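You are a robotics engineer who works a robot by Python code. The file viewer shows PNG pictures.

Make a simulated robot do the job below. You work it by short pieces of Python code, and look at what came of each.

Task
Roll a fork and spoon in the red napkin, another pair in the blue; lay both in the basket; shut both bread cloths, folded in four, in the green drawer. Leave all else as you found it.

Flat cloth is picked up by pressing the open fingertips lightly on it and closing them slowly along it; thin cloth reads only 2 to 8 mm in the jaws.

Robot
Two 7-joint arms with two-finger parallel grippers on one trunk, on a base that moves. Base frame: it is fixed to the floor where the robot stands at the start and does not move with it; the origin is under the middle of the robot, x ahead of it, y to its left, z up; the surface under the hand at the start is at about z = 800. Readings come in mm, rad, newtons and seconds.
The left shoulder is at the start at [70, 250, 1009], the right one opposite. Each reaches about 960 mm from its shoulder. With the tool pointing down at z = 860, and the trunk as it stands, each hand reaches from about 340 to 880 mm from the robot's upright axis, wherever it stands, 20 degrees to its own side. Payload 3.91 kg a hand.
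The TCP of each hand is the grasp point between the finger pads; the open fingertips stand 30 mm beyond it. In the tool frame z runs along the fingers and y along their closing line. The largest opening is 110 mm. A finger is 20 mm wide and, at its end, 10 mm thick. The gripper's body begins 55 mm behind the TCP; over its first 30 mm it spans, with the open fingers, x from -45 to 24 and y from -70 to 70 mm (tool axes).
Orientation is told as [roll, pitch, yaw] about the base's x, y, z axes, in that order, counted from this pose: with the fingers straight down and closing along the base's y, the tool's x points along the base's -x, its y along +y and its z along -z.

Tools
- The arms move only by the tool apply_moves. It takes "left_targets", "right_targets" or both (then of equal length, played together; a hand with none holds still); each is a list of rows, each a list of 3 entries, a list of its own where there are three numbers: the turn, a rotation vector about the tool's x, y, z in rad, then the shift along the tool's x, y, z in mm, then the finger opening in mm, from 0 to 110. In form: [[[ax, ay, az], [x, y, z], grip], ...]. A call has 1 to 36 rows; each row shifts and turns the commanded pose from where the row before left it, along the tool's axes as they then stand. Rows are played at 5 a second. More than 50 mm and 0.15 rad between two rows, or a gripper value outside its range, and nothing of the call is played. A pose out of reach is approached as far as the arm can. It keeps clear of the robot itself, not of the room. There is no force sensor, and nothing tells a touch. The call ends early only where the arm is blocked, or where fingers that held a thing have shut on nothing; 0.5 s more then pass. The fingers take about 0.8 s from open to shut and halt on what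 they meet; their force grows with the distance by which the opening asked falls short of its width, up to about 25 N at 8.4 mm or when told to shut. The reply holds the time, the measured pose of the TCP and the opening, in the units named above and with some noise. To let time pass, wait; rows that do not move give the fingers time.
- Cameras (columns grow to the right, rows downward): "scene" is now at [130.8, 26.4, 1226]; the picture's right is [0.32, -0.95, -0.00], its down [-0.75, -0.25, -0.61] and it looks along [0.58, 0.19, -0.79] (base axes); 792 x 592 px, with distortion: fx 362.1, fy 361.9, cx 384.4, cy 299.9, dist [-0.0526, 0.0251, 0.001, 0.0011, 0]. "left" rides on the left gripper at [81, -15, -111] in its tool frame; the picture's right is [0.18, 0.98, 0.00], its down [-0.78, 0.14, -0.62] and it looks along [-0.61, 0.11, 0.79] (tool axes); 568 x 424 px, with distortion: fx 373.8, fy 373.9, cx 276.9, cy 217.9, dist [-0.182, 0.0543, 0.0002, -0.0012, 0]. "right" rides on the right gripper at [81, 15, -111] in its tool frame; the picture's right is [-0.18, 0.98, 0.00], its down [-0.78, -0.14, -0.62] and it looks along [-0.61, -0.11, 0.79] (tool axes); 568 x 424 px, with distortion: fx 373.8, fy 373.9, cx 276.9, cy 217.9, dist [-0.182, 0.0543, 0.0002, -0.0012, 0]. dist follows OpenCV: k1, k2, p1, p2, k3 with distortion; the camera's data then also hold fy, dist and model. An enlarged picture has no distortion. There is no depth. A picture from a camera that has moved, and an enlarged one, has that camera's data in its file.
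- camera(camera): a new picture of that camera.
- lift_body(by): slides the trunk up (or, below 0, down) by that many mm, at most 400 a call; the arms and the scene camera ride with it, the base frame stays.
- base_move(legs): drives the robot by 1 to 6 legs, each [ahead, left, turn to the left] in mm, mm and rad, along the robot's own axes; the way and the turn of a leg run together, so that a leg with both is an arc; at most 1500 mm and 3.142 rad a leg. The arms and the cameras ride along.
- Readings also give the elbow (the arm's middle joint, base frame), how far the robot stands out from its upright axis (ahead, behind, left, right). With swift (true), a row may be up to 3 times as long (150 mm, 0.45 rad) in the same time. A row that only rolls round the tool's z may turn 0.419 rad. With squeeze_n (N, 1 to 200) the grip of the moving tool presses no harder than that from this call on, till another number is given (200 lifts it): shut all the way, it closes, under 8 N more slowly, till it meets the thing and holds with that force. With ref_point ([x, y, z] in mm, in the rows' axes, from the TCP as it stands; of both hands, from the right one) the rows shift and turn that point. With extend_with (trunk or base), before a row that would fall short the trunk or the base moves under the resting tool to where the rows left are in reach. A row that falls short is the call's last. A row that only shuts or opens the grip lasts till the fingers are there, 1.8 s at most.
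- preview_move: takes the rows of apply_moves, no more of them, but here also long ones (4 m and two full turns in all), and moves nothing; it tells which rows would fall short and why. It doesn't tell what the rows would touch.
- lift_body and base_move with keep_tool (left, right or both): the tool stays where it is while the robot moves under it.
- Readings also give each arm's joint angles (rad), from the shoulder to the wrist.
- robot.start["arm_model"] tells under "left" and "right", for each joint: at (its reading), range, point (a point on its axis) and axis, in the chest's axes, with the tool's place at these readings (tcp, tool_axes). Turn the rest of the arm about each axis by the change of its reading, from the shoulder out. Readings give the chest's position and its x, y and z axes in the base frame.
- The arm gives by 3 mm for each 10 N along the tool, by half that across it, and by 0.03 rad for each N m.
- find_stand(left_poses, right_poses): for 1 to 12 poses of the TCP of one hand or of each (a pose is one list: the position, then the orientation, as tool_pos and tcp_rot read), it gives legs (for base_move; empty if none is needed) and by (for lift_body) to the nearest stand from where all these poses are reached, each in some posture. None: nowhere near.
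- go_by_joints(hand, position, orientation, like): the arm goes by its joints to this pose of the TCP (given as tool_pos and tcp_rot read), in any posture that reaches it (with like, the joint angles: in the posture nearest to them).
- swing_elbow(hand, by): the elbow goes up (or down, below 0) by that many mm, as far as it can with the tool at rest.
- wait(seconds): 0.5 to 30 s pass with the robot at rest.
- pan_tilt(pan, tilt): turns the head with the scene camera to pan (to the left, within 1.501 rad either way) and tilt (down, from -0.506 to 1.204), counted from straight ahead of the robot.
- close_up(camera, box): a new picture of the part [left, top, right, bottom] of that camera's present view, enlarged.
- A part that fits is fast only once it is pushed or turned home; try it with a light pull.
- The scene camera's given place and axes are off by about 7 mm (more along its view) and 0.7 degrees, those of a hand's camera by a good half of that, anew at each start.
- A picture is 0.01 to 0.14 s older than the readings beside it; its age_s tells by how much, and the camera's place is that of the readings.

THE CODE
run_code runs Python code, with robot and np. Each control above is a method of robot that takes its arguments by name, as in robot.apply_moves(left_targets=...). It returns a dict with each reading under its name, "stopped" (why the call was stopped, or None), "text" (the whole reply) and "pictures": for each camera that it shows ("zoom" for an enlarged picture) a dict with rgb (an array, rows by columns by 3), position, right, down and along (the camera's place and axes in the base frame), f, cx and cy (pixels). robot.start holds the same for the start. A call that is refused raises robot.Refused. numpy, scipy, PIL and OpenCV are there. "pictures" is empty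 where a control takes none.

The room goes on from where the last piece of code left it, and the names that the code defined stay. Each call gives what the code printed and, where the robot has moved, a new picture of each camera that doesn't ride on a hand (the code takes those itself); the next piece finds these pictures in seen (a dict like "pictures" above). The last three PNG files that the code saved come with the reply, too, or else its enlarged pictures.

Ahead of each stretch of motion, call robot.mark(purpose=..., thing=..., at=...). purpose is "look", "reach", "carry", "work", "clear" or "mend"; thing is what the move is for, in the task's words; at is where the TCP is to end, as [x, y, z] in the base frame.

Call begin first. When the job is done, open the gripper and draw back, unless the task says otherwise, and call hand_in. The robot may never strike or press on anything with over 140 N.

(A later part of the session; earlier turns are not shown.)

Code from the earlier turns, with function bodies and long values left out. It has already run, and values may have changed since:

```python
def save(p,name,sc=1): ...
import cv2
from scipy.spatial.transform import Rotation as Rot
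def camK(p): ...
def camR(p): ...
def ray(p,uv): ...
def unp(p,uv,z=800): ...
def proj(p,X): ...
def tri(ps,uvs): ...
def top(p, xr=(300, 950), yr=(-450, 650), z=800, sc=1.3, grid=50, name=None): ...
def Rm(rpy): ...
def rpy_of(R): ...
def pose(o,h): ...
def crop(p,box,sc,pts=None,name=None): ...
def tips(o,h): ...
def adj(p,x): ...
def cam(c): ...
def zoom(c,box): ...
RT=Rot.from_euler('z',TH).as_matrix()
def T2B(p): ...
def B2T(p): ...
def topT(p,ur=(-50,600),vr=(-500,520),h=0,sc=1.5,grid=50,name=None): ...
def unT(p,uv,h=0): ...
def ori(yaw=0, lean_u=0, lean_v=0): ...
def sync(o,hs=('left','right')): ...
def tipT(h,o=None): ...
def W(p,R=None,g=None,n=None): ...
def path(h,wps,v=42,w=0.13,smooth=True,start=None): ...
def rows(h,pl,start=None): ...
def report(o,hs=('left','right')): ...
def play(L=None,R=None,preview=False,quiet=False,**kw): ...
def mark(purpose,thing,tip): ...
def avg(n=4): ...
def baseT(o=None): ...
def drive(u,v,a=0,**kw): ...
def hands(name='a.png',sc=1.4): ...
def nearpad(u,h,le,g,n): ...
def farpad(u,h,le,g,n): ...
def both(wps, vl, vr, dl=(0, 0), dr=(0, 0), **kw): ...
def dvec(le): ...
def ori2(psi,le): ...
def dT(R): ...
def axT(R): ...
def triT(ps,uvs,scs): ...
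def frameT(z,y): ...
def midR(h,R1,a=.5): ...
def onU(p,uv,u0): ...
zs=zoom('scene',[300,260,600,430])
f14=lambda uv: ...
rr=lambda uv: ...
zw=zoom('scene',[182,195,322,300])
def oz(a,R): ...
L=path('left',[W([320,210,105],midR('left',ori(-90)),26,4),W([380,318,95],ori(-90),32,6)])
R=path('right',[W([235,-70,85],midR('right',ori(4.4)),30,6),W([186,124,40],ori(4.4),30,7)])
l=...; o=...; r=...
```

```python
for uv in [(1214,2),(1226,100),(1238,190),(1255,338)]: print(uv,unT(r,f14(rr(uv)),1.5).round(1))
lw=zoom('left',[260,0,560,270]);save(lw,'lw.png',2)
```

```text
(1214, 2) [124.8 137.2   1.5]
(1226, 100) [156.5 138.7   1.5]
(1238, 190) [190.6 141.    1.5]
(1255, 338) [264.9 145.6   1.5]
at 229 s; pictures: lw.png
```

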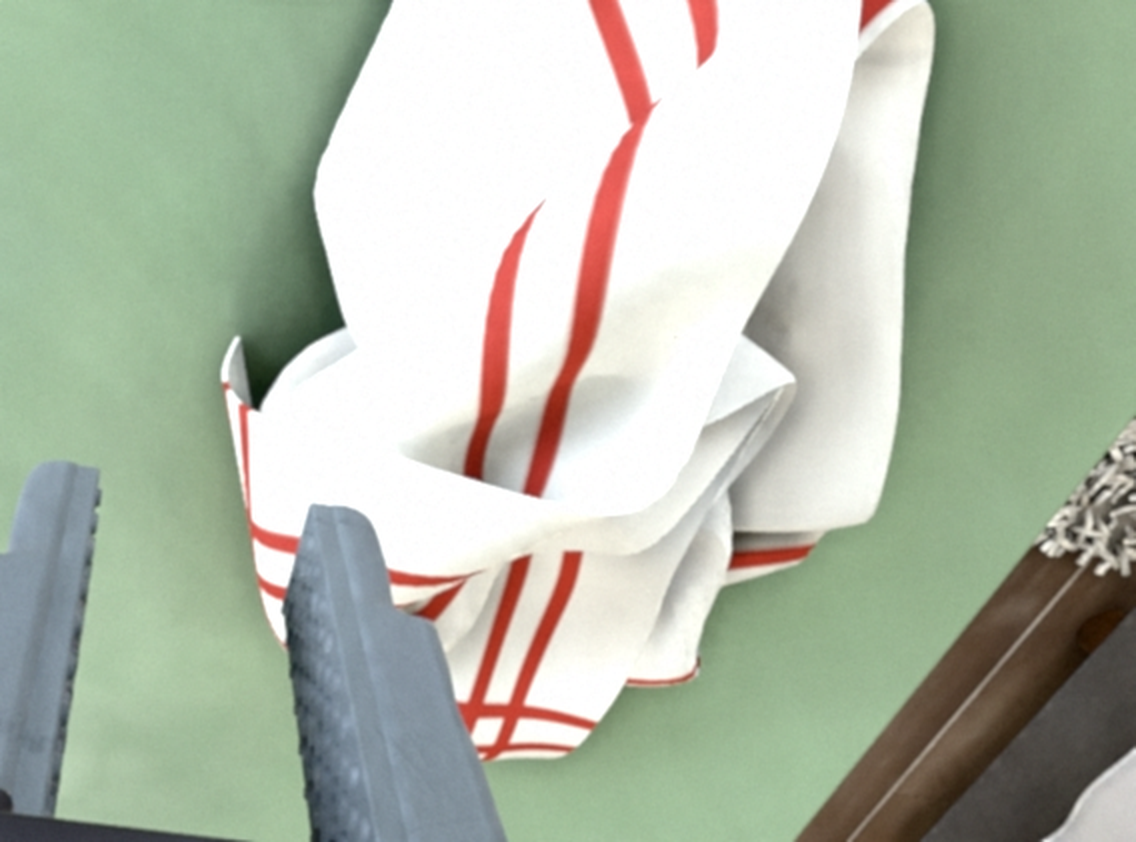

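```python
Rp=oz(4.4,ori(0,0,-5))
ax=np.array([-np.sin(np.radians(4.4)),np.cos(np.radians(4.4)),0])
pin=np.array([186.5,110.7,0])
R=path('right',[W(pin+ax*15.5+[0,0,12],Rp,31,2),W(pin+ax*15.5+[0,0,-0.7],Rp,31,2),W(None,None,31,1)]+[W(pin+ax*g/2+[0,0,-1.8+g/31*1.1],None,g,1) for g in (26,21,16,11,6)]+[W(pin+[0,0,-1.8],None,0,1),W(None,None,0,1)],smooth=False)
mark('reach','orange bread cloth',pin)
o=play(None,R)
R=path('right',[W(pin-ax*8+[0,0,45],None,0,3)])
mark('work','orange bread cloth',pin-ax*8+[0,0,45])
o=play(None,R)
l,r=hands('h.png')
zs=zoom('scene',[280,270,480,420]);save(zs,'zs.png',1.5)
```

```text
right tip [187.7 112.4   1.7] err [1.2 1.7 3.5] rerr [ 0.001 -0.003 -0.001] w 8.6 q [1.62, 0.06, -2.02, 1.72, -1.59, 1.21, -1.56]
t 231.4 stopped None
right tip [188.2 102.7  44.7] err [ 1.1 -0.1 -0.3] rerr [-0.004 -0.001  0.   ] w 1.3 q [1.69, 0.1, -1.97, 1.77, -1.53, 1.26, -1.57]
t 232.5 stopped None
at 233 s; pictures: scene, h.png, zs.png
```

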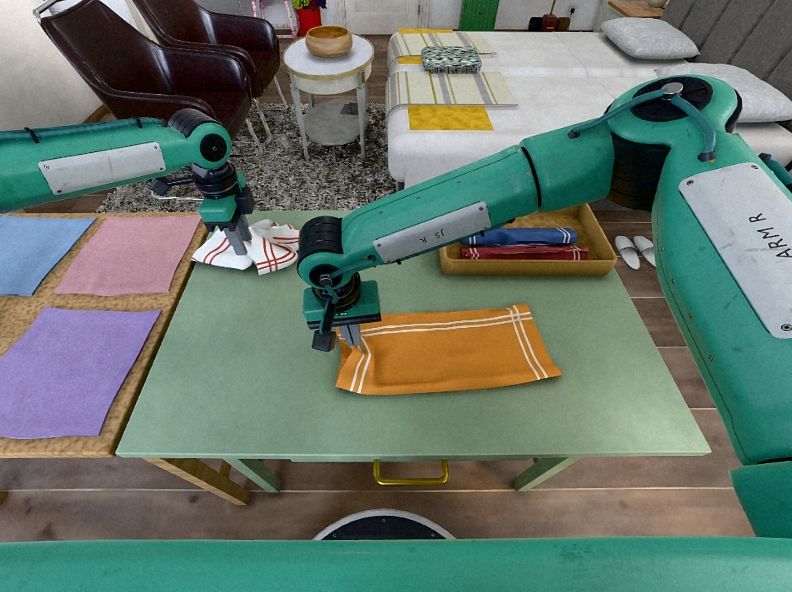

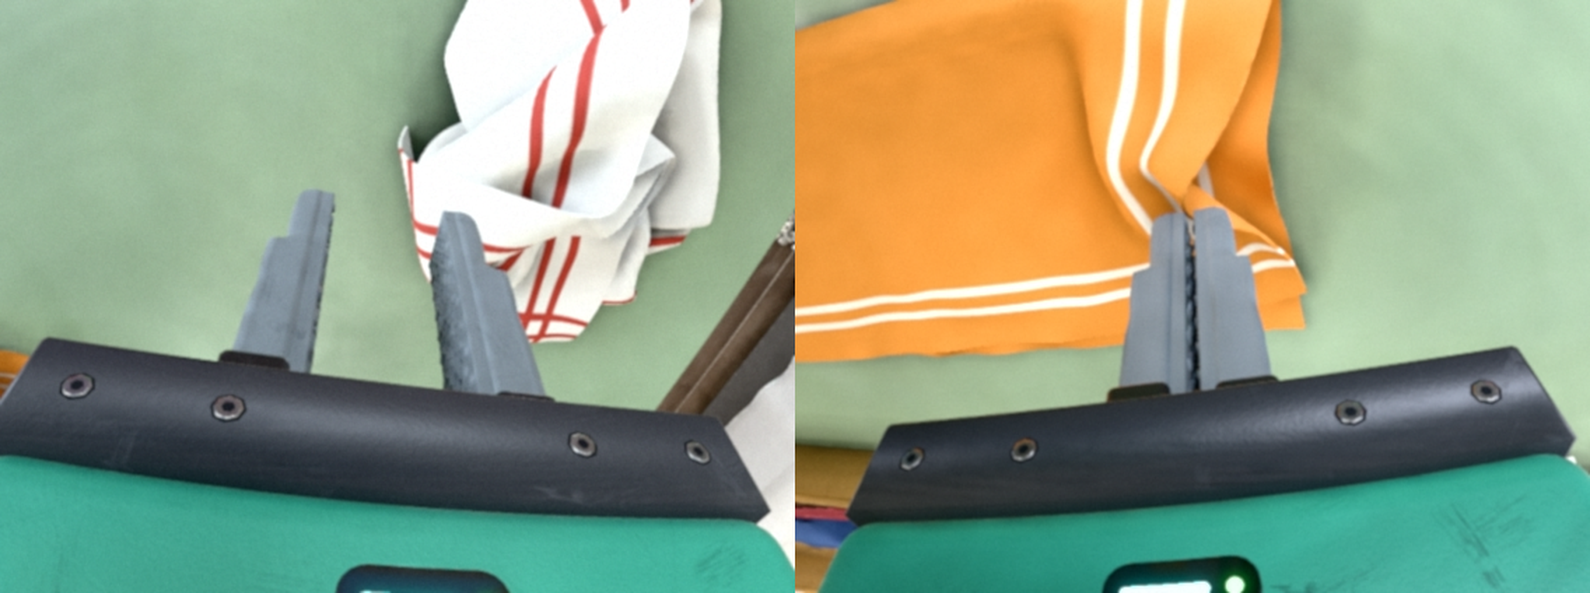

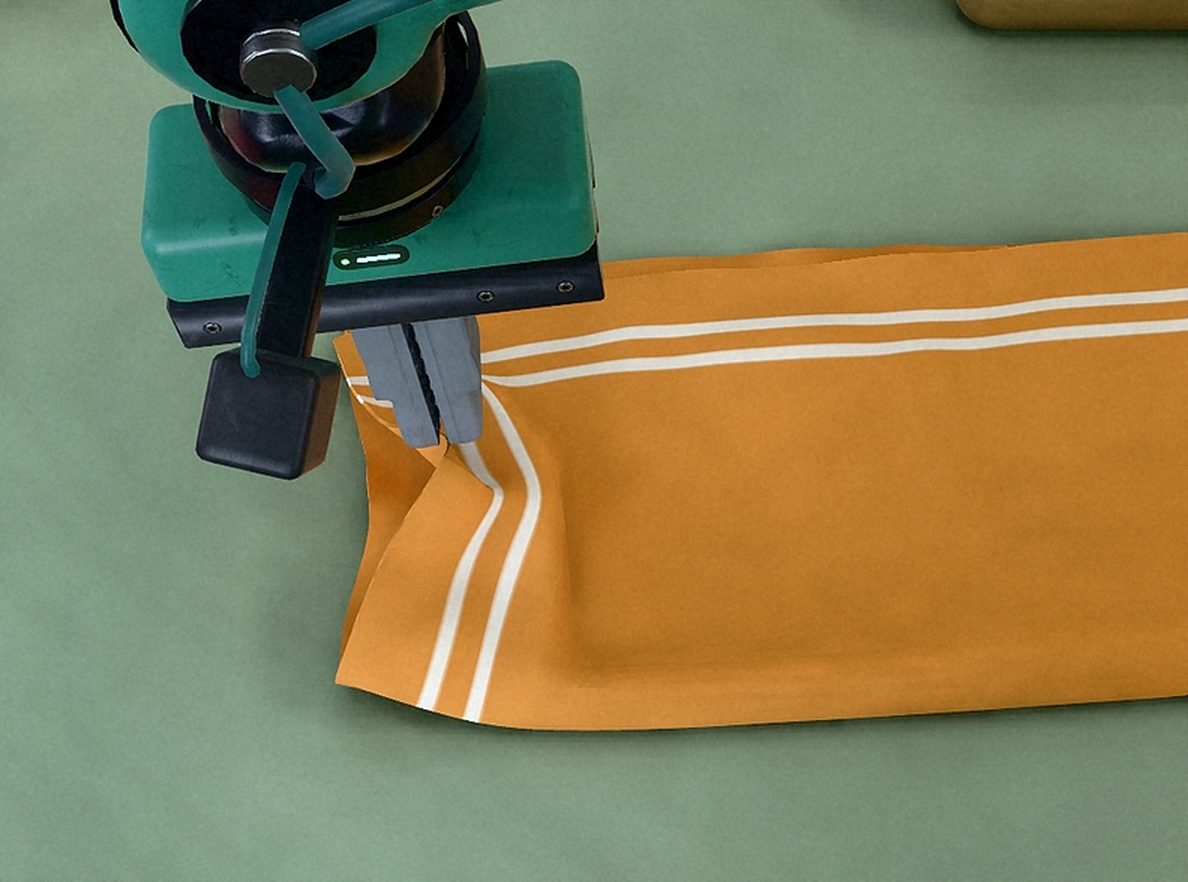

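```python
Rv=ori(4.4)
R=path('right',[W(pin+ax*3+[0,0,8],Rv,0,3),W(pin+ax*12+[0,0,9],None,30,2),W(pin+ax*9+[0,0,22],None,31,2)],smooth=False)
mark('mend','orange bread cloth',pin+ax*9+[0,0,22])
o=play(None,R)
r=cam('right');save(r,'r.png',2)
zs=zoom('scene',[280,270,480,420]);save(zs,'zs.png',1.5)
```

```text
right tip [186.8 120.1  21.6] err [ 0.9  0.5 -0.4] rerr [ 0.    -0.002  0.   ] w 29.8 q [1.63, 0.11, -1.96, 1.76, -1.59, 1.18, -1.57]
t 234.8 stopped None
at 235 s; pictures: scene, r.png, zs.png
```

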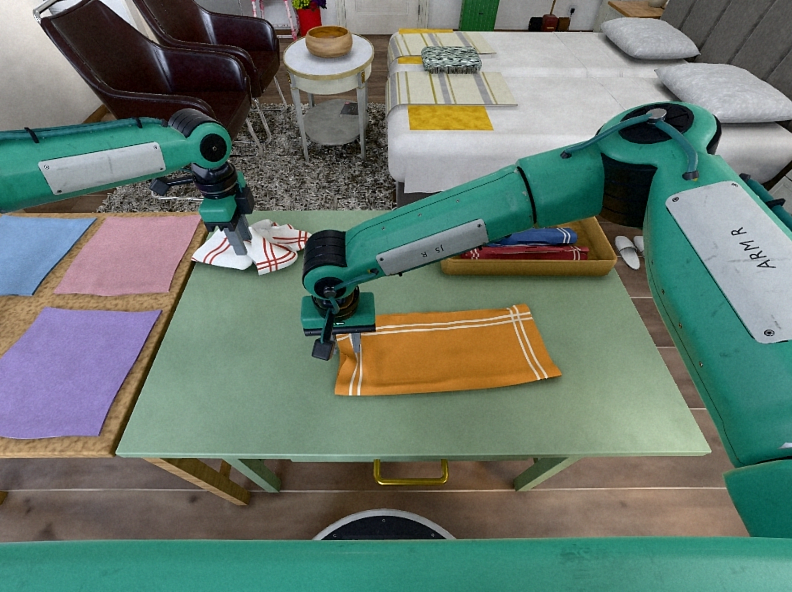

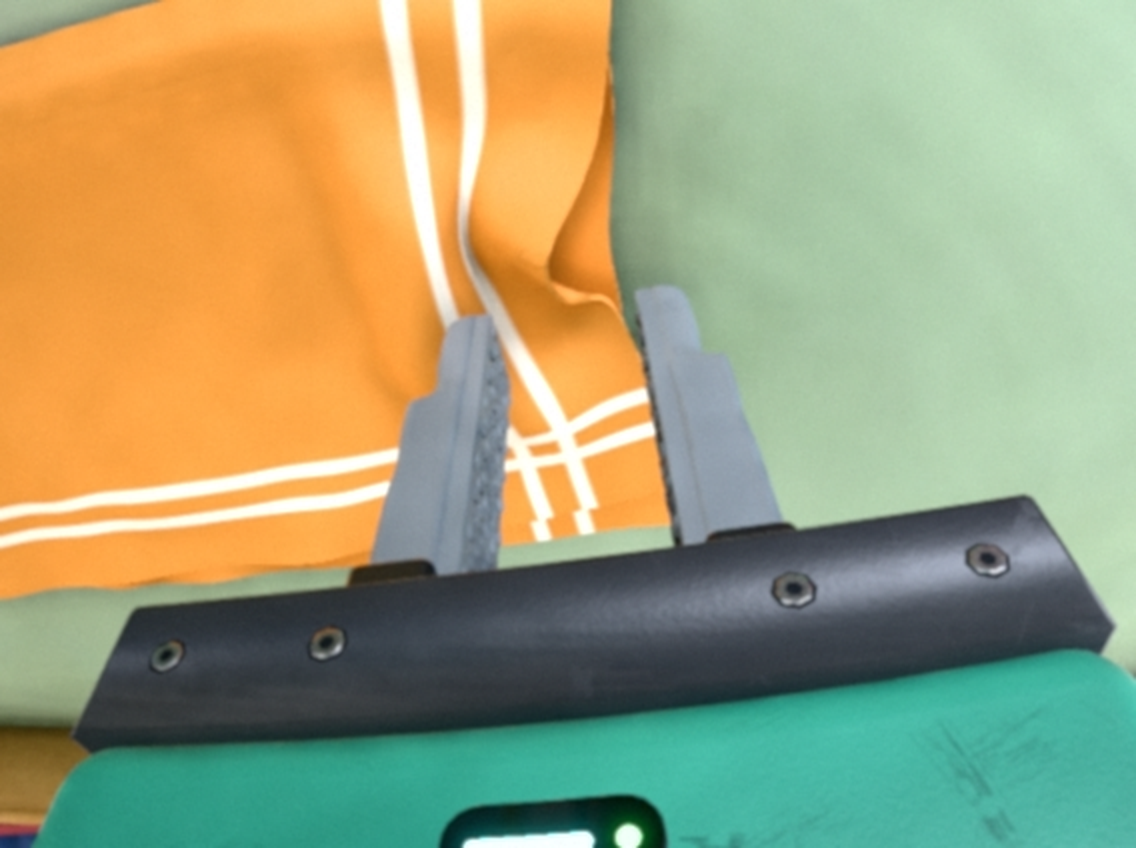

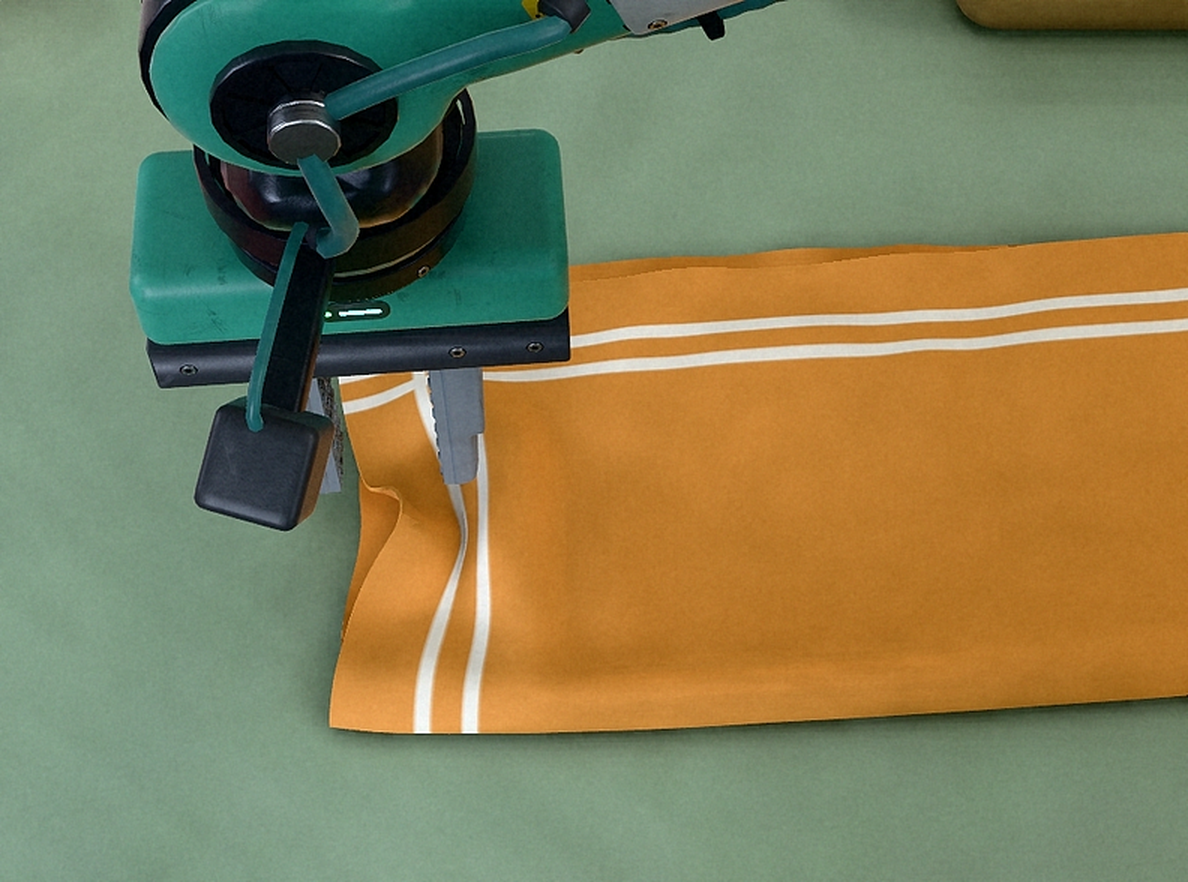

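```python
f2=lambda uv:(np.array(uv,float)+.5)/2-.5
for uv in [(611,0),(613,100),(610,200),(616,275),(640,355)]: print(uv,unT(r,f2(uv),1.5).round(1))
print('pleat',triT([r,zs],[(549,272),(402,503)],[2,1.5]),triT([r,zs],[(615,300),(364,484)],[2,1.5]))
print(unT(zs,np.array([360,530])/1.5,1),unT(zs,np.array([330,727])/1.5,1))
```

```text
(611, 0) [121.9 134.7   1.5]
(613, 100) [141.5 133.7   1.5]
(610, 200) [163.3 131.6   1.5]
(616, 275) [181.7 131.8   1.5]
(640, 355) [204.3 136.5   1.5]
pleat (array([181.5, 115.9,  -2. ]), array([0.4, 0.4])) (array([204.8, 132.2, -29.8]), array([0.1, 0.1]))
[170.59450555 127.80546421   1.        ] [105.63313263 131.49140693   1.        ]
at 235 s; pictures: none, as the robot has not moved
```

```python
def pinch(hand,pin,ax,Rv,g0,hp=-2.3,pre=None,step=5):
    # pin: final tip place (inner pad stays there), ax: unit vector towards the outer pad
    pin=np.array([pin[0],pin[1],0.]);ax=np.array(ax,float);n=int(round(g0/step))
    w=(pre or [])+[W(pin+ax*g0/2+[0,0,hp],Rv,g0,2),W(None,None,g0,1)]
    w+=[W(pin+ax*g/2+[0,0,hp],None,g,1) for g in np.linspace(g0,0,n+1)[1:]]+[W(None,None,0,2)]
    return path(hand,w,smooth=False)
pin=np.array([186,91.5,0])
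R=pinch('right',pin,ax,Rv,34,pre=[W(pin+ax*17+[0,0,16],Rv,34,2)])
mark('mend','orange bread cloth',pin)
o=play(None,R)
R=path('right',[W(pin-ax*6+[0,0,50],None,0,3)])
mark('work','orange bread cloth',pin-ax*6+[0,0,50])
o=play(None,R)
r=cam('right');save(r,'r.png',2)
zs=zoom('scene',[280,270,480,420]);save(zs,'zs.png',1.5)
```

```text
right tip [187.1  93.3   2.3] err [1.1 1.8 4.6] rerr [-0.002 -0.     0.003] w 7.7 q [1.61, 0.16, -2.01, 1.79, -1.63, 1.14, -1.58]
t 237.8 stopped None
right tip [187.2  86.   50.7] err [0.8 0.4 0.7] rerr [-0.006  0.003  0.003] w 2.6 q [1.69, 0.2, -1.95, 1.85, -1.56, 1.2, -1.6]
t 238.8 stopped None
at 239 s; pictures: scene, r.png, zs.png
```

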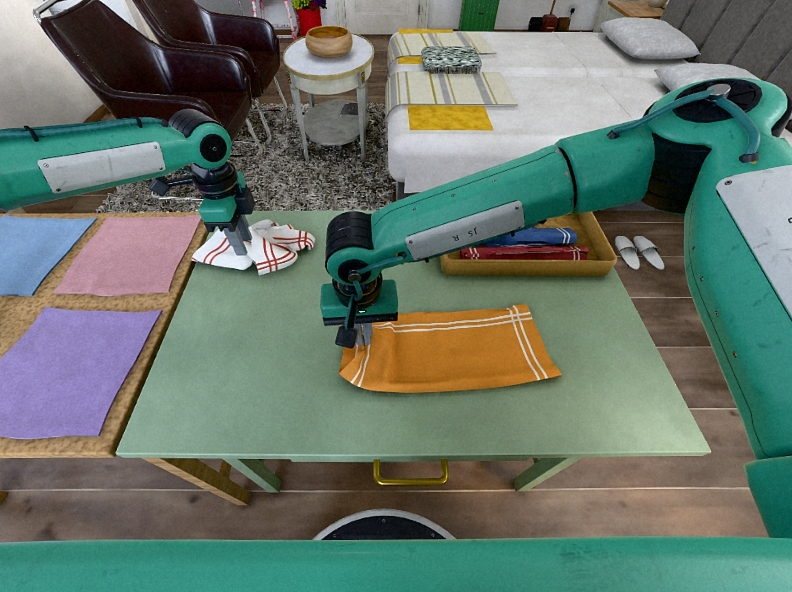

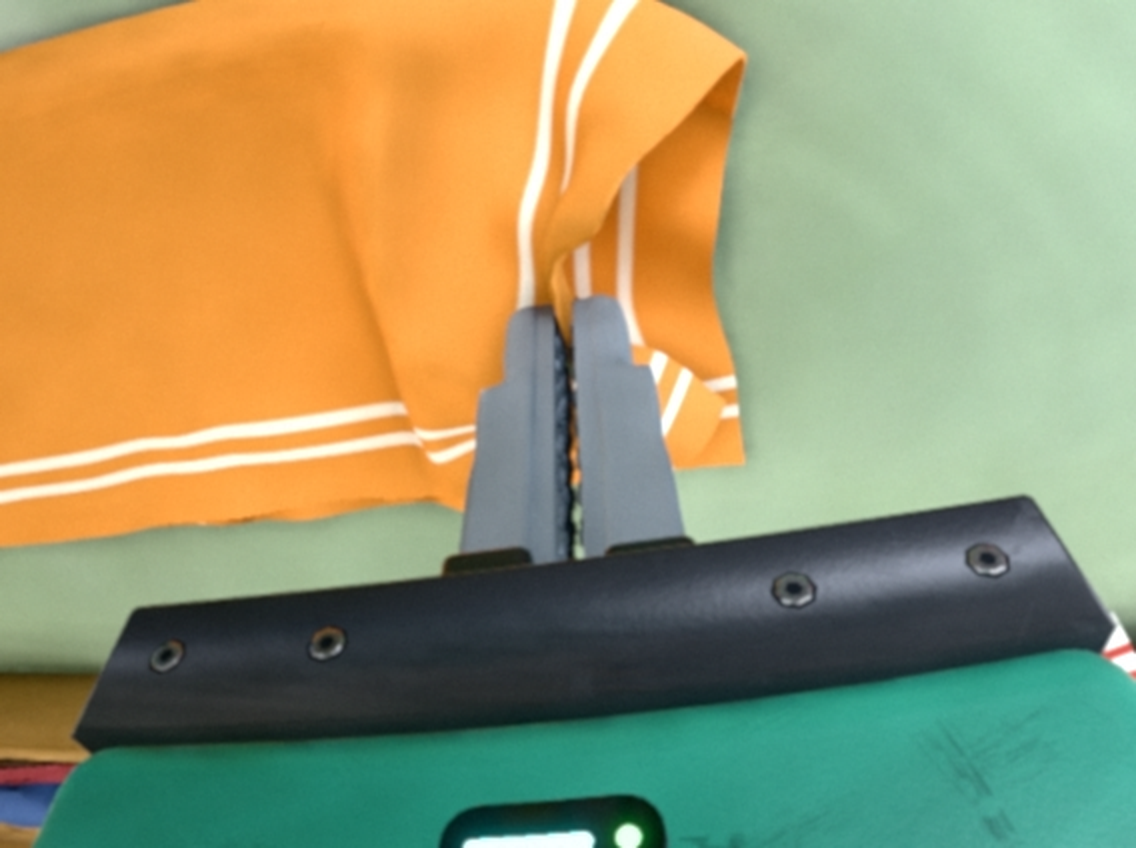

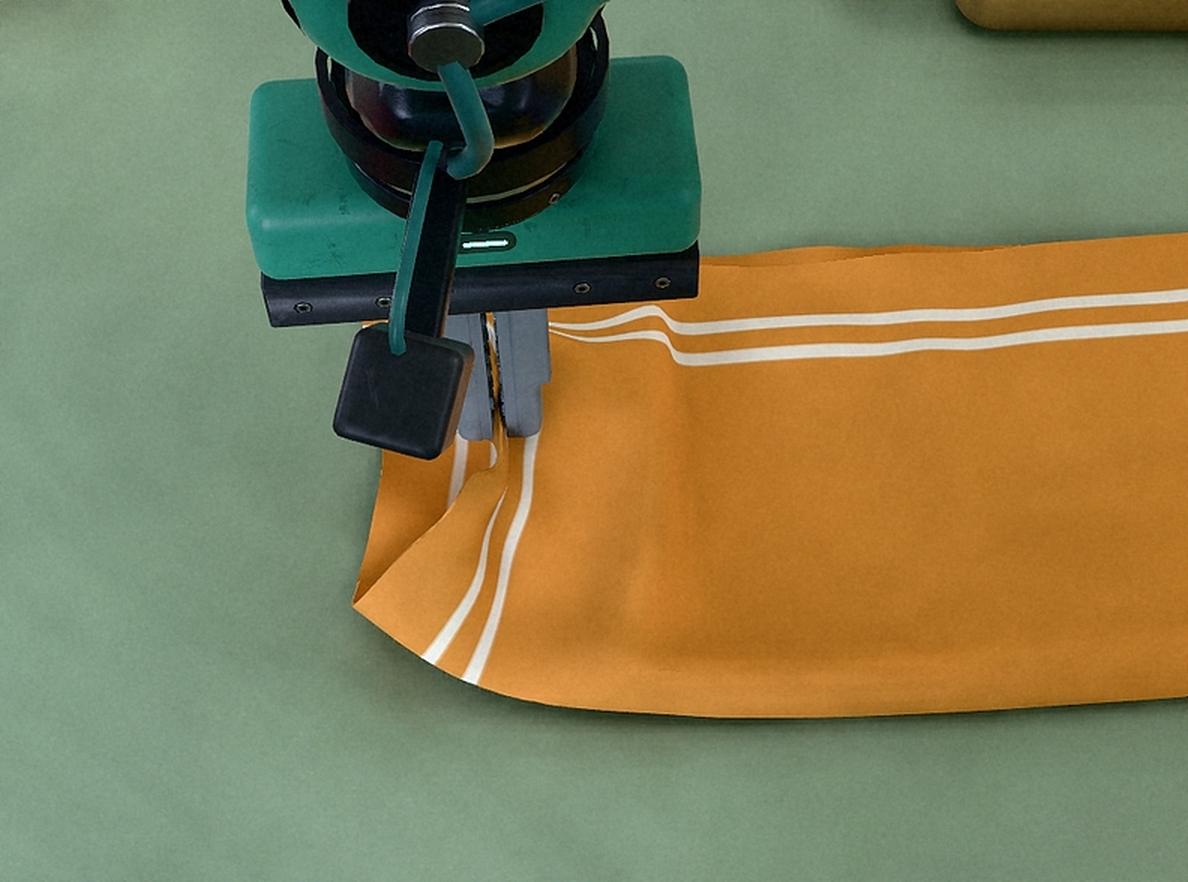

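```python
print('K',triT([r,zs],[(745,55),(354,603)],[2,1.5]))
print('stripe on crease',triT([r,zs],[(628,0),(428,660)],[2,1.5]))
Rk=frameT([0.22,-0.80,-0.55],[0,0.57,-0.82])
print(np.round(RT.T@Rk,2))
R=path('right',[W([190,76,78],oz(4.4,ori(0,0,38)),0,10)])
L=path('left',[W([250,270,110],midR('left',Rk),36,7),W([105,185,100],Rk,44,7)])
o=play(L,R,preview=True)
```

```text
K (array([136.1, 126.5,  21.9]), array([1.9, 1.9]))
stripe on crease (array([125.8, 104.5,   3.9]), array([0.9, 0.9]))
[[-0.98  0.    0.22]
 [-0.18  0.57 -0.8 ]
 [-0.13 -0.82 -0.55]]
14 rows {'left': (np.float64(27.7), np.float64(0.135)), 'right': (np.float64(4.0), np.float64(0.066))} every row is in reach
at 239 s; pictures: scene
```

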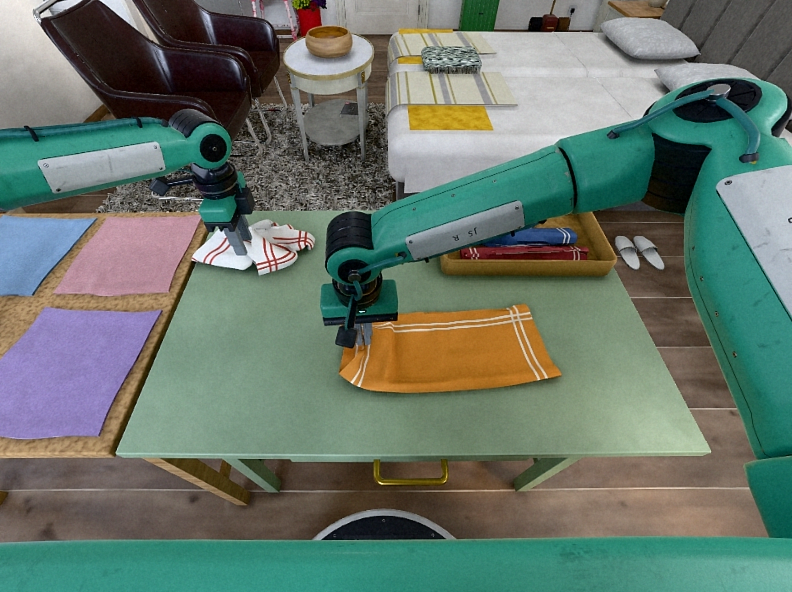

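```python
R=path('right',[W([190,76,85],oz(4.4,ori(0,0,38)),0,10)])
L=path('left',[W([250,270,110],midR('left',Rk),36,7),W([118,180,100],Rk,44,7)])
mark('reach','orange bread cloth',[118,180,100])
o=play(L,R)
l,r=hands('h.png')
zs=zoom('scene',[280,270,480,420]);save(zs,'zs.png',1.5)
```

```text
left tip [116.2 179.2 101.2] err [-1.8 -0.8  1.2] rerr [ 0.002 -0.002  0.001] w 43.8 q [1.44, 1.26, -1.96, 2.4, 1.4, -0.29, 1.12]
right tip [191.5  76.   85. ] err [1.5 0.  0. ] rerr [-0.008 -0.004  0.002] w 2.6 q [1.5, 0.61, -1.79, 2.01, -1.54, 0.73, -1.9]
t 242.7 stopped None
at 243 s; pictures: scene, h.png, zs.png
```

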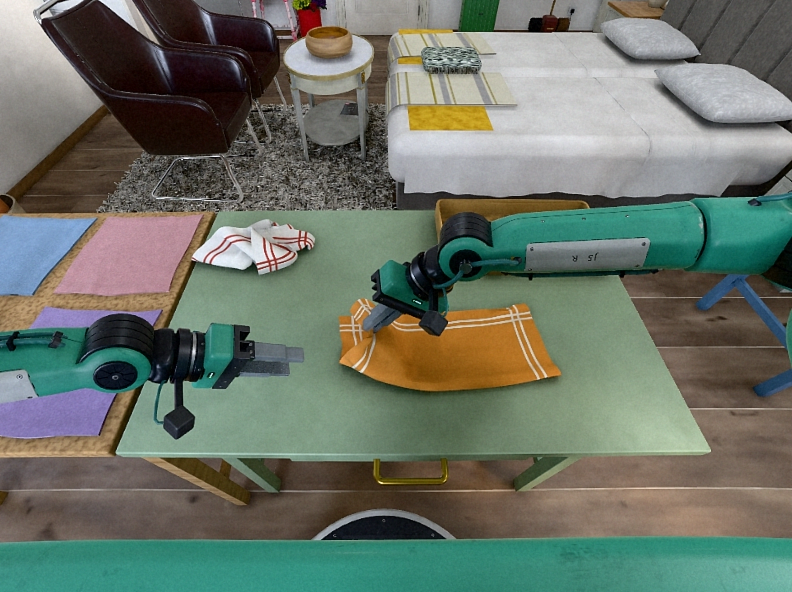

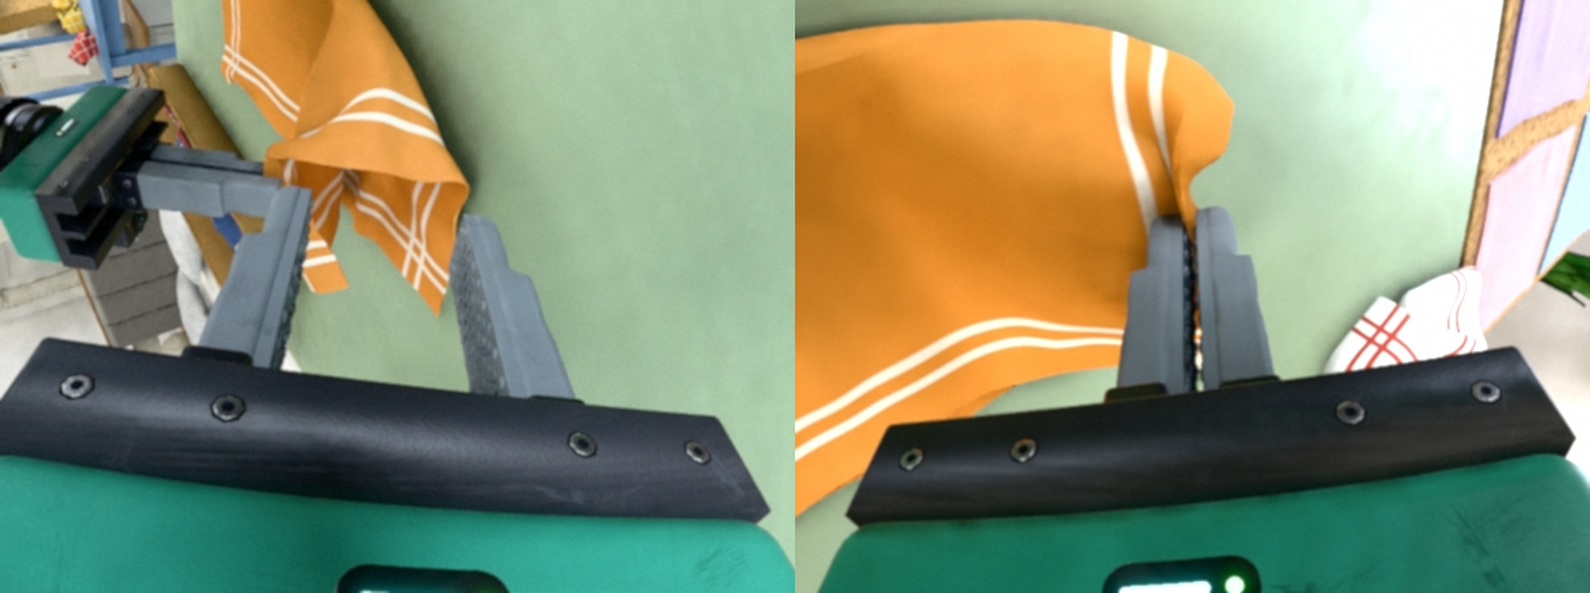

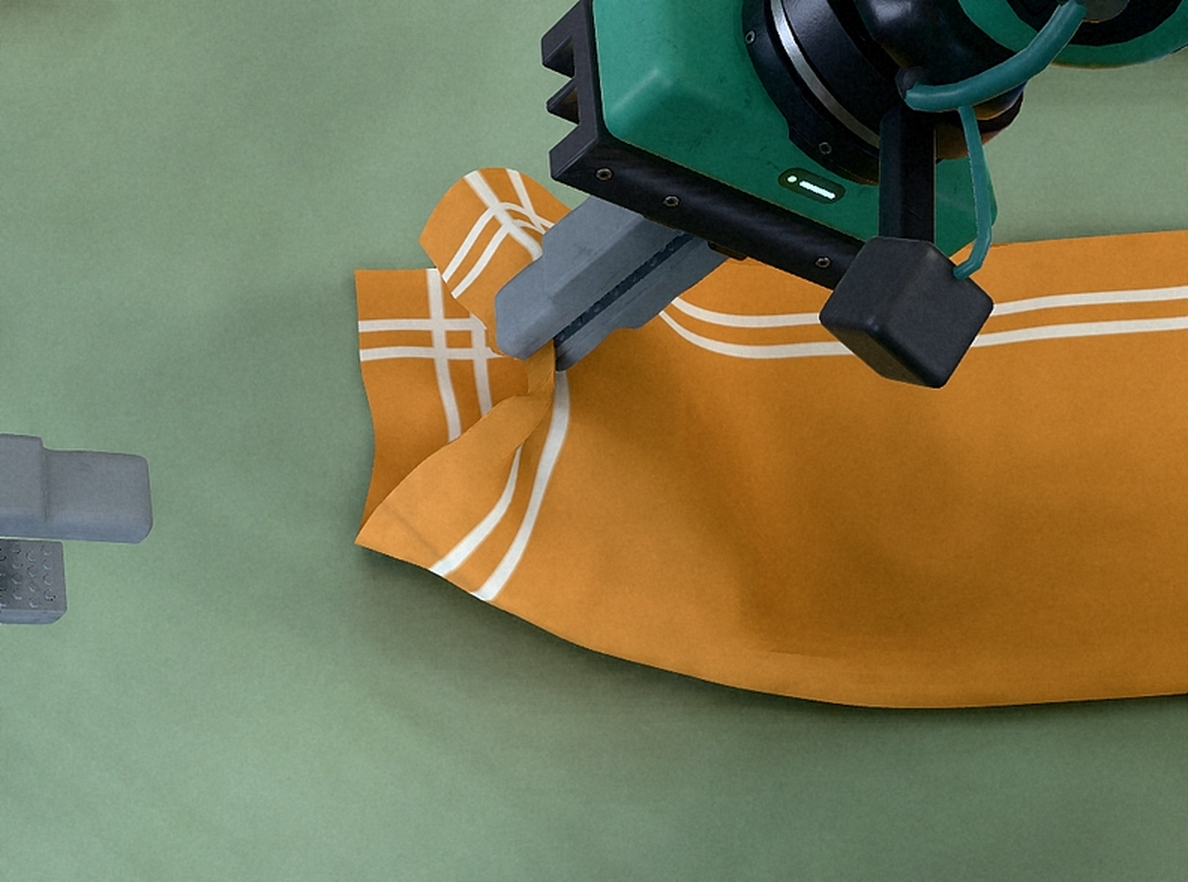

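```python
lz=zoom('left',[170,40,390,230]);save(lz,'lz.png',2)
print('K',triT([l,zs],[(469,187),(356,543)],[1.4,1.5]))
print('s1',triT([l,zs],[(444,145),(436,573)],[1.4,1.5]))
print('s2',triT([l,zs],[(433,116),(484,599)],[1.4,1.5]))
print('lowfar',triT([l,zs],[(438,316),(356,271)],[1.4,1.5]))
print('topfar',triT([l,zs],[(346,288),(420,240)],[1.4,1.5]))
```

```text
K (array([163.7, 128.1,   7.4]), array([1.6, 1.6]))
s1 (array([154.5, 103. ,   7.2]), array([2.4, 2.4]))
s2 (array([146.7,  88. ,   5.6]), array([2.4, 2.4]))
lowfar (array([267.7, 136. ,   2.4]), array([0.8, 0.8]))
topfar (array([240.5, 108.9,  58.4]), array([0.2, 0.2]))
at 243 s; pictures: lz.png
```

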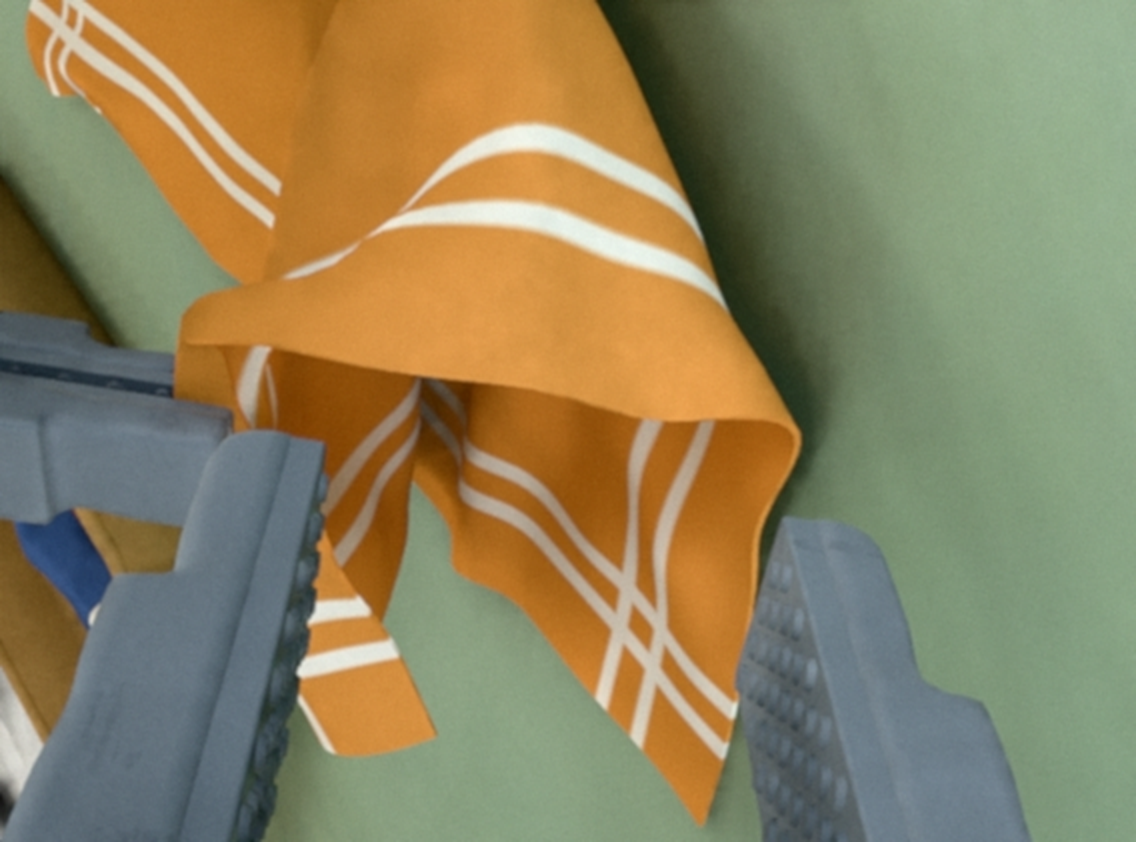

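```python
def ray(p,uv):
    c=B2T(p['position']);a=unT(p,uv,-200);d=a-c
    al=np.array(p['along'])@RT
    d/=np.linalg.norm(d)
    return c,(d if d@al>0 else -d)
def projT(p,X): return proj(p,np.array([T2B(x) for x in np.array(X,float).reshape(-1,3)]))
def match(p1,uv1,p2,poly):
    # point on ray of p1 whose projection in p2 is nearest the polyline (all crossings)
    c,d=ray(p1,uv1);ts=np.arange(60,600,.5);X=c+ts[:,None]*d;uv=projT(p2,X)
    poly=np.array(poly,float);pp=np.vstack([np.linspace(poly[i],poly[i+1],40) for i in range(len(poly)-1)])
    dist=np.linalg.norm(uv[:,None]-pp[None],axis=2).min(1)
    idx=[i for i in range(1,len(ts)-1) if dist[i]<=dist[i-1] and dist[i]<dist[i+1] and dist[i]<6]
    return [(X[i].round(0).tolist(),round(dist[i],1)) for i in idx]
edge_s=np.array([(356,271),(360,350),(373,440),(371,490),(362,530),(356,543),(372,517),(410,468),(460,432),(500,403),(530,393)])/1.5
for uv in [(705,825),(738,690),(757,560),(800,440),(770,422),(710,420),(650,418),(580,402),(520,387),(400,375),(270,345),(190,345)]:
    print(uv,match(lz,np.array(uv)/2,zs,edge_s))
print(B2T(lz['position']))
rz=zoom('right',[180,0,400,165]);save(rz,'rz.png',2)
```

```text
Traceback (most recent call last):
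  File "code106", line 2, in ray
    c=B2T(p['position']);a=unT(p,uv,-200);d=a-c
                           ~~~^^^^^^^^^^^
  File "code9", line 14, in unT
    def unT(p,uv,h=0): return B2T(unp(p,uv,800+h))
                                  ~~~^^^^^^^^^^^^
  File "code2", line 17, in unp
    v=ray(p,uv); o=np.array(p['position'],float)
  File "code106", line 2, in ray
    c=B2T(p['position']);a=unT(p,uv,-200);d=a-c
RecursionError: maximum recursion depth exceeded
at 243 s; pictures: none, as the robot has not moved
```

```python
def ray(p,uv):
    K,d=camK(p)
    n=cv2.undistortPointsIter(np.array(uv,float).reshape(-1,1,2),K,d,None,None,(3,100,1e-9)).reshape(-1,2)
    v=np.c_[n,np.ones(len(n))]@camR(p)
    return v/np.linalg.norm(v,axis=1)[:,None]
def rayT(p,uv): return B2T(p['position']),ray(p,uv)[0]@RT
def match(p1,uv1,p2,poly):
    c,d=rayT(p1,uv1);ts=np.arange(60,800,.5);X=c+ts[:,None]*d;uv=projT(p2,X)
    poly=np.array(poly,float);pp=np.vstack([np.linspace(poly[i],poly[i+1],40) for i in range(len(poly)-1)])
    dist=np.linalg.norm(uv[:,None]-pp[None],axis=2).min(1)
    idx=[i for i in range(1,len(ts)-1) if dist[i]<=dist[i-1] and dist[i]<dist[i+1] and dist[i]<8]
    return [(X[i].round(0).tolist(),float(round(dist[i],1))) for i in idx]
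edge_s=np.array([(356,271),(360,350),(373,440),(371,490),(362,530),(356,543),(372,517),(410,468),(460,432),(500,403),(530,393)])/1.5
for uv in [(705,825),(738,690),(757,560),(800,440),(770,422),(710,420),(650,418),(580,402),(520,387),(400,375),(270,345),(190,345)]:
    print(uv,match(lz,np.array(uv)/2,zs,edge_s))
print(B2T(lz['position']))
rz=zoom('right',[180,0,400,165]);save(rz,'rz.png',2)
```

```text
(705, 825) [([267.0, 136.0, 2.0], 0.2)]
(738, 690) [([229.0, 131.0, 1.0], 0.6)]
(757, 560) [([198.0, 125.0, 3.0], 0.1), ([246.0, 89.0, -41.0], 5.4)]
(800, 440) [([170.0, 126.0, 4.0], 0.4), ([171.0, 125.0, 3.0], 0.1)]
(770, 422) [([164.0, 125.0, 12.0], 0.3), ([165.0, 124.0, 11.0], 0.1)]
(710, 420) [([162.0, 123.0, 24.0], 0.2), ([165.0, 120.0, 21.0], 0.3)]
(650, 418) [([160.0, 121.0, 35.0], 0.2), ([166.0, 116.0, 30.0], 0.2)]
(580, 402) [([155.0, 119.0, 48.0], 0.0), ([162.0, 112.0, 42.0], 0.3)]
(520, 387) [([151.0, 117.0, 59.0], 0.1), ([158.0, 109.0, 52.0], 0.5)]
(400, 375) [([146.0, 115.0, 78.0], 0.4), ([162.0, 97.0, 66.0], 0.3)]
(270, 345) [([138.0, 112.0, 97.0], 0.5), ([159.0, 86.0, 84.0], 0.4), ([172.0, 71.0, 76.0], 3.5)]
(190, 345) [([136.0, 111.0, 108.0], 0.3), ([161.0, 80.0, 94.0], 5.8)]
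[ 10.20354145 268.11984744 177.21016311]
at 243 s; pictures: rz.png
```

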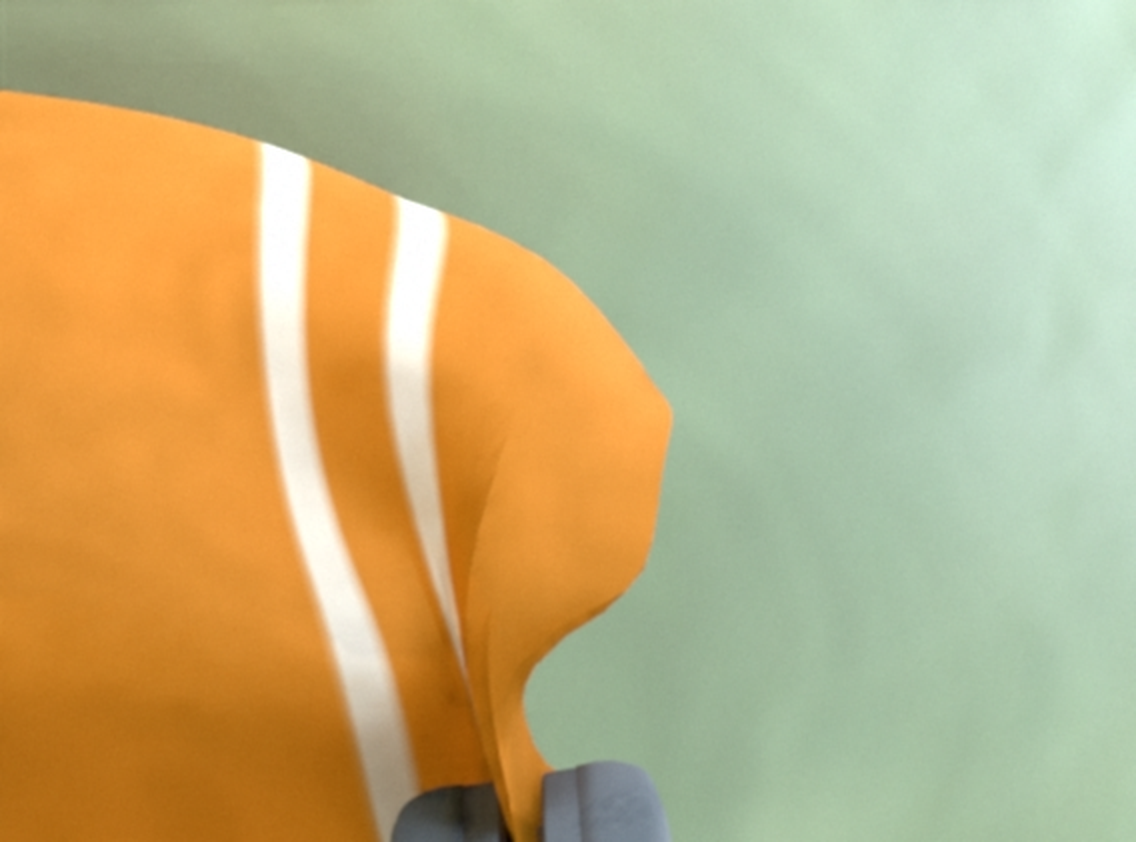

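```python
R=path('right',[W([176,84,55],oz(4.4,ori(0,0,22)),0,3),W([168,93,22],oz(4.4,ori(0,0,5)),0,3),W([183,97,9],oz(4.4,ori(0,0,-5)),0,3)])
mark('mend','orange bread cloth',[183,97,9])
o=play(None,R)
l,r=hands('h.png')
zs=zoom('scene',[280,270,480,420]);save(zs,'zs.png',1.5)
```

```text
right tip [184.4  97.7   8.5] err [ 1.4  0.7 -0.5] rerr [-0.002  0.003  0.002] w 2.6 q [1.63, 0.1, -2.0, 1.76, -1.6, 1.23, -1.57]
t 244.9 stopped None
at 245 s; pictures: scene, h.png, zs.png
```

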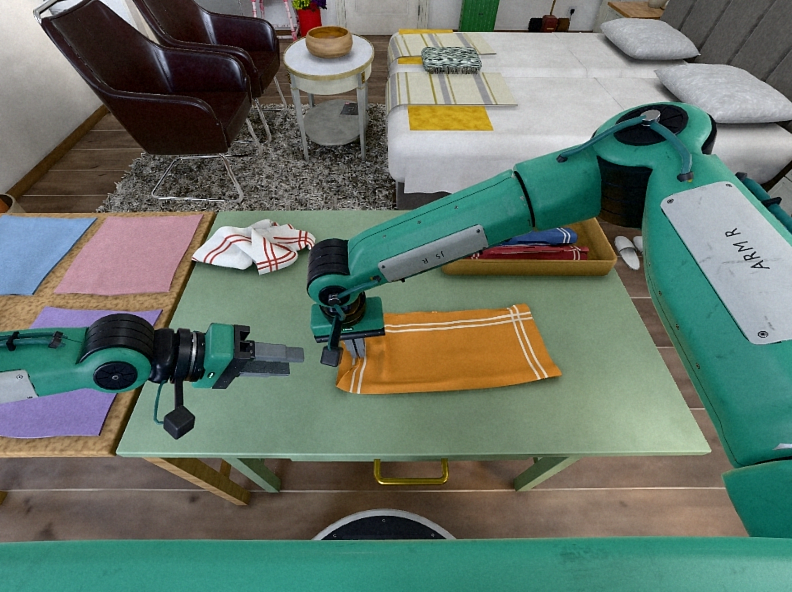

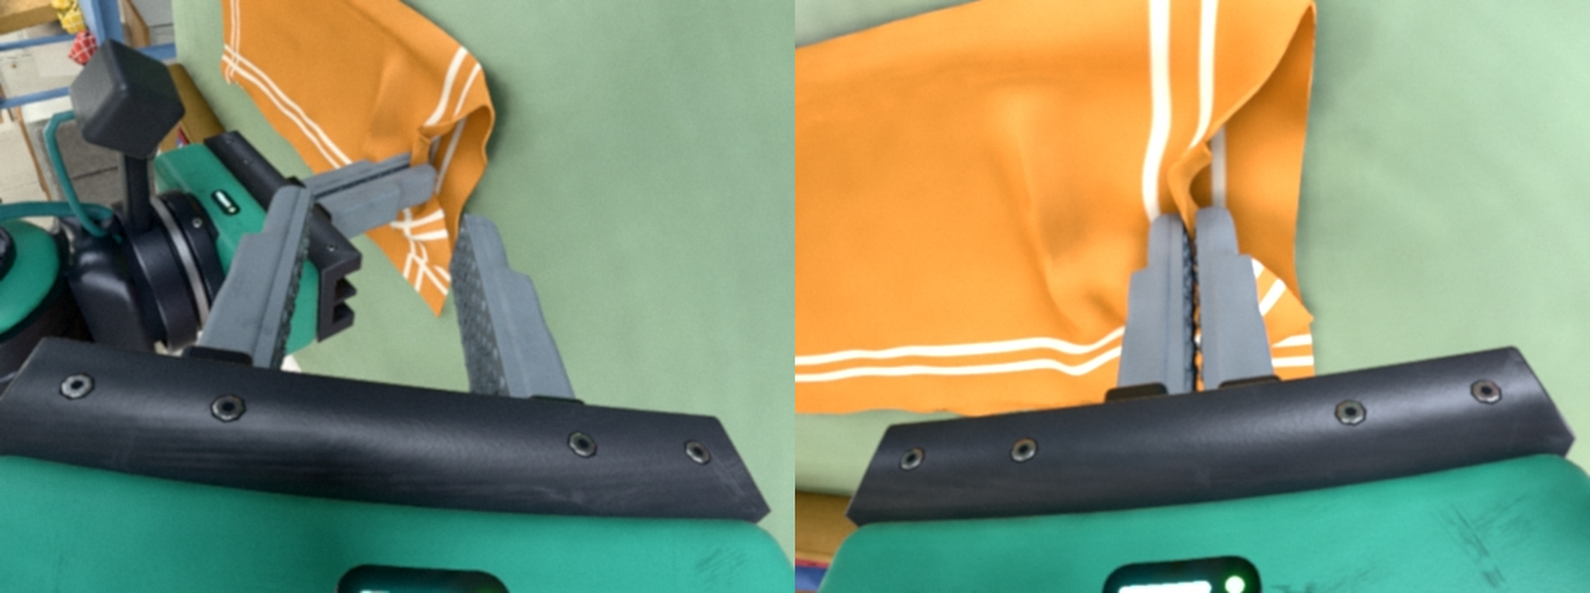

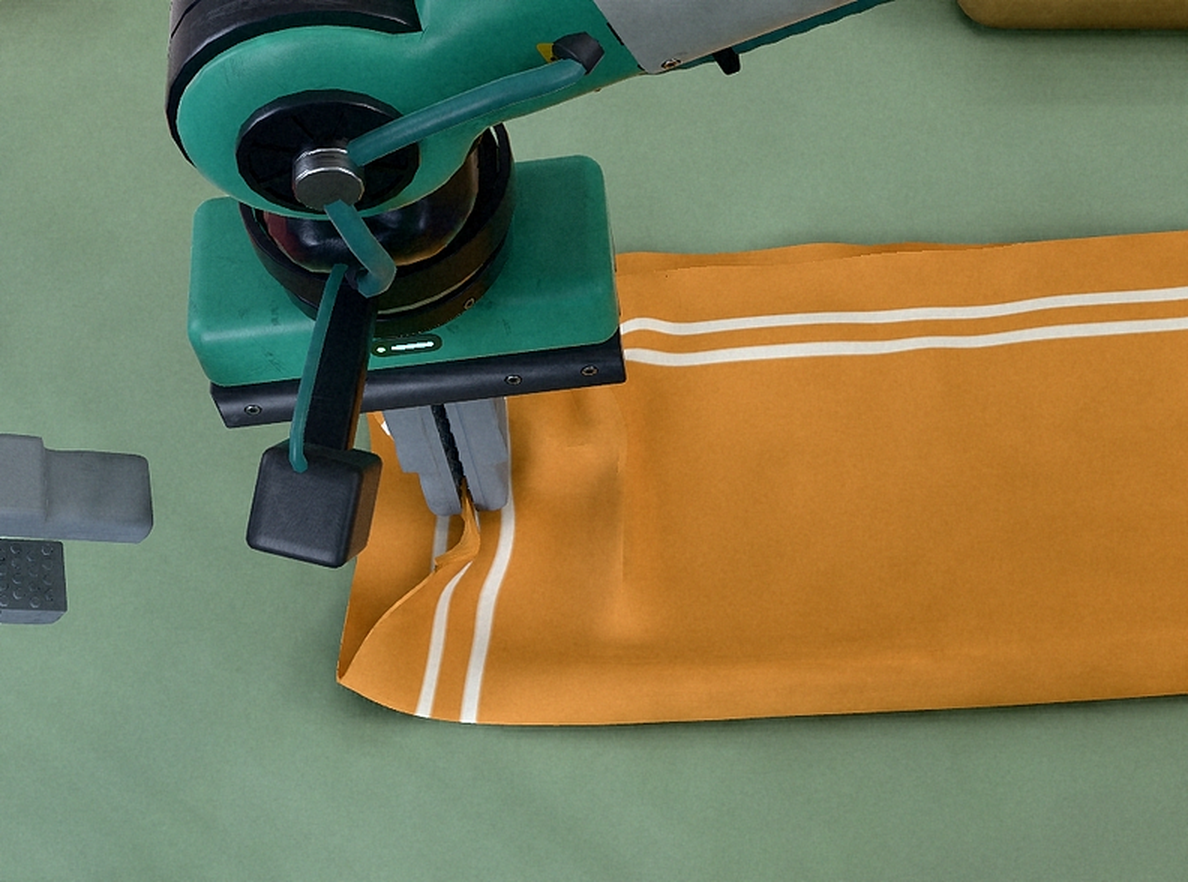

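```python
Rq=oz(4.4,ori(-180,-20))
R=path('right',[W([183,112,9],None,32,3),W([183,116,14],None,34,1),W([180,112,50],ori(4.4),34,2)],smooth=False)
R+=path('right',[W([140,-170,130],ori(0),44,8)],start=R[-1])
L=path('left',[W([118,180,100],None,44,3),W([190,190,110],oz(4.4,ori(-90,0,-22)),38,11),W([262,122,70],Rq,32,12)])
o=play(L,R,preview=True)
if 'every row' in o['text']:
    mark('reach','orange bread cloth',[262,122,70])
    o=play(L,R)
    l,r=hands('h.png')
    zs=zoom('scene',[280,270,480,420]);save(zs,'zs.png',1.5)
```

```text
26 rows {'left': (np.float64(13.1), np.float64(0.151)), 'right': (np.float64(37.0), np.float64(0.044))} every row is in reach
Traceback (most recent call last):
  File "code110", line 8, in <module>
    o=play(L,R)
  File "code9", line 64, in play
    o=robot.apply_moves(**{h+'_targets':rows(h,pls[h][i:i+36]) for h in pls},**kw)
Refused: row 4 steps farther than a row can; nothing moved
at 245 s; pictures: scene
```

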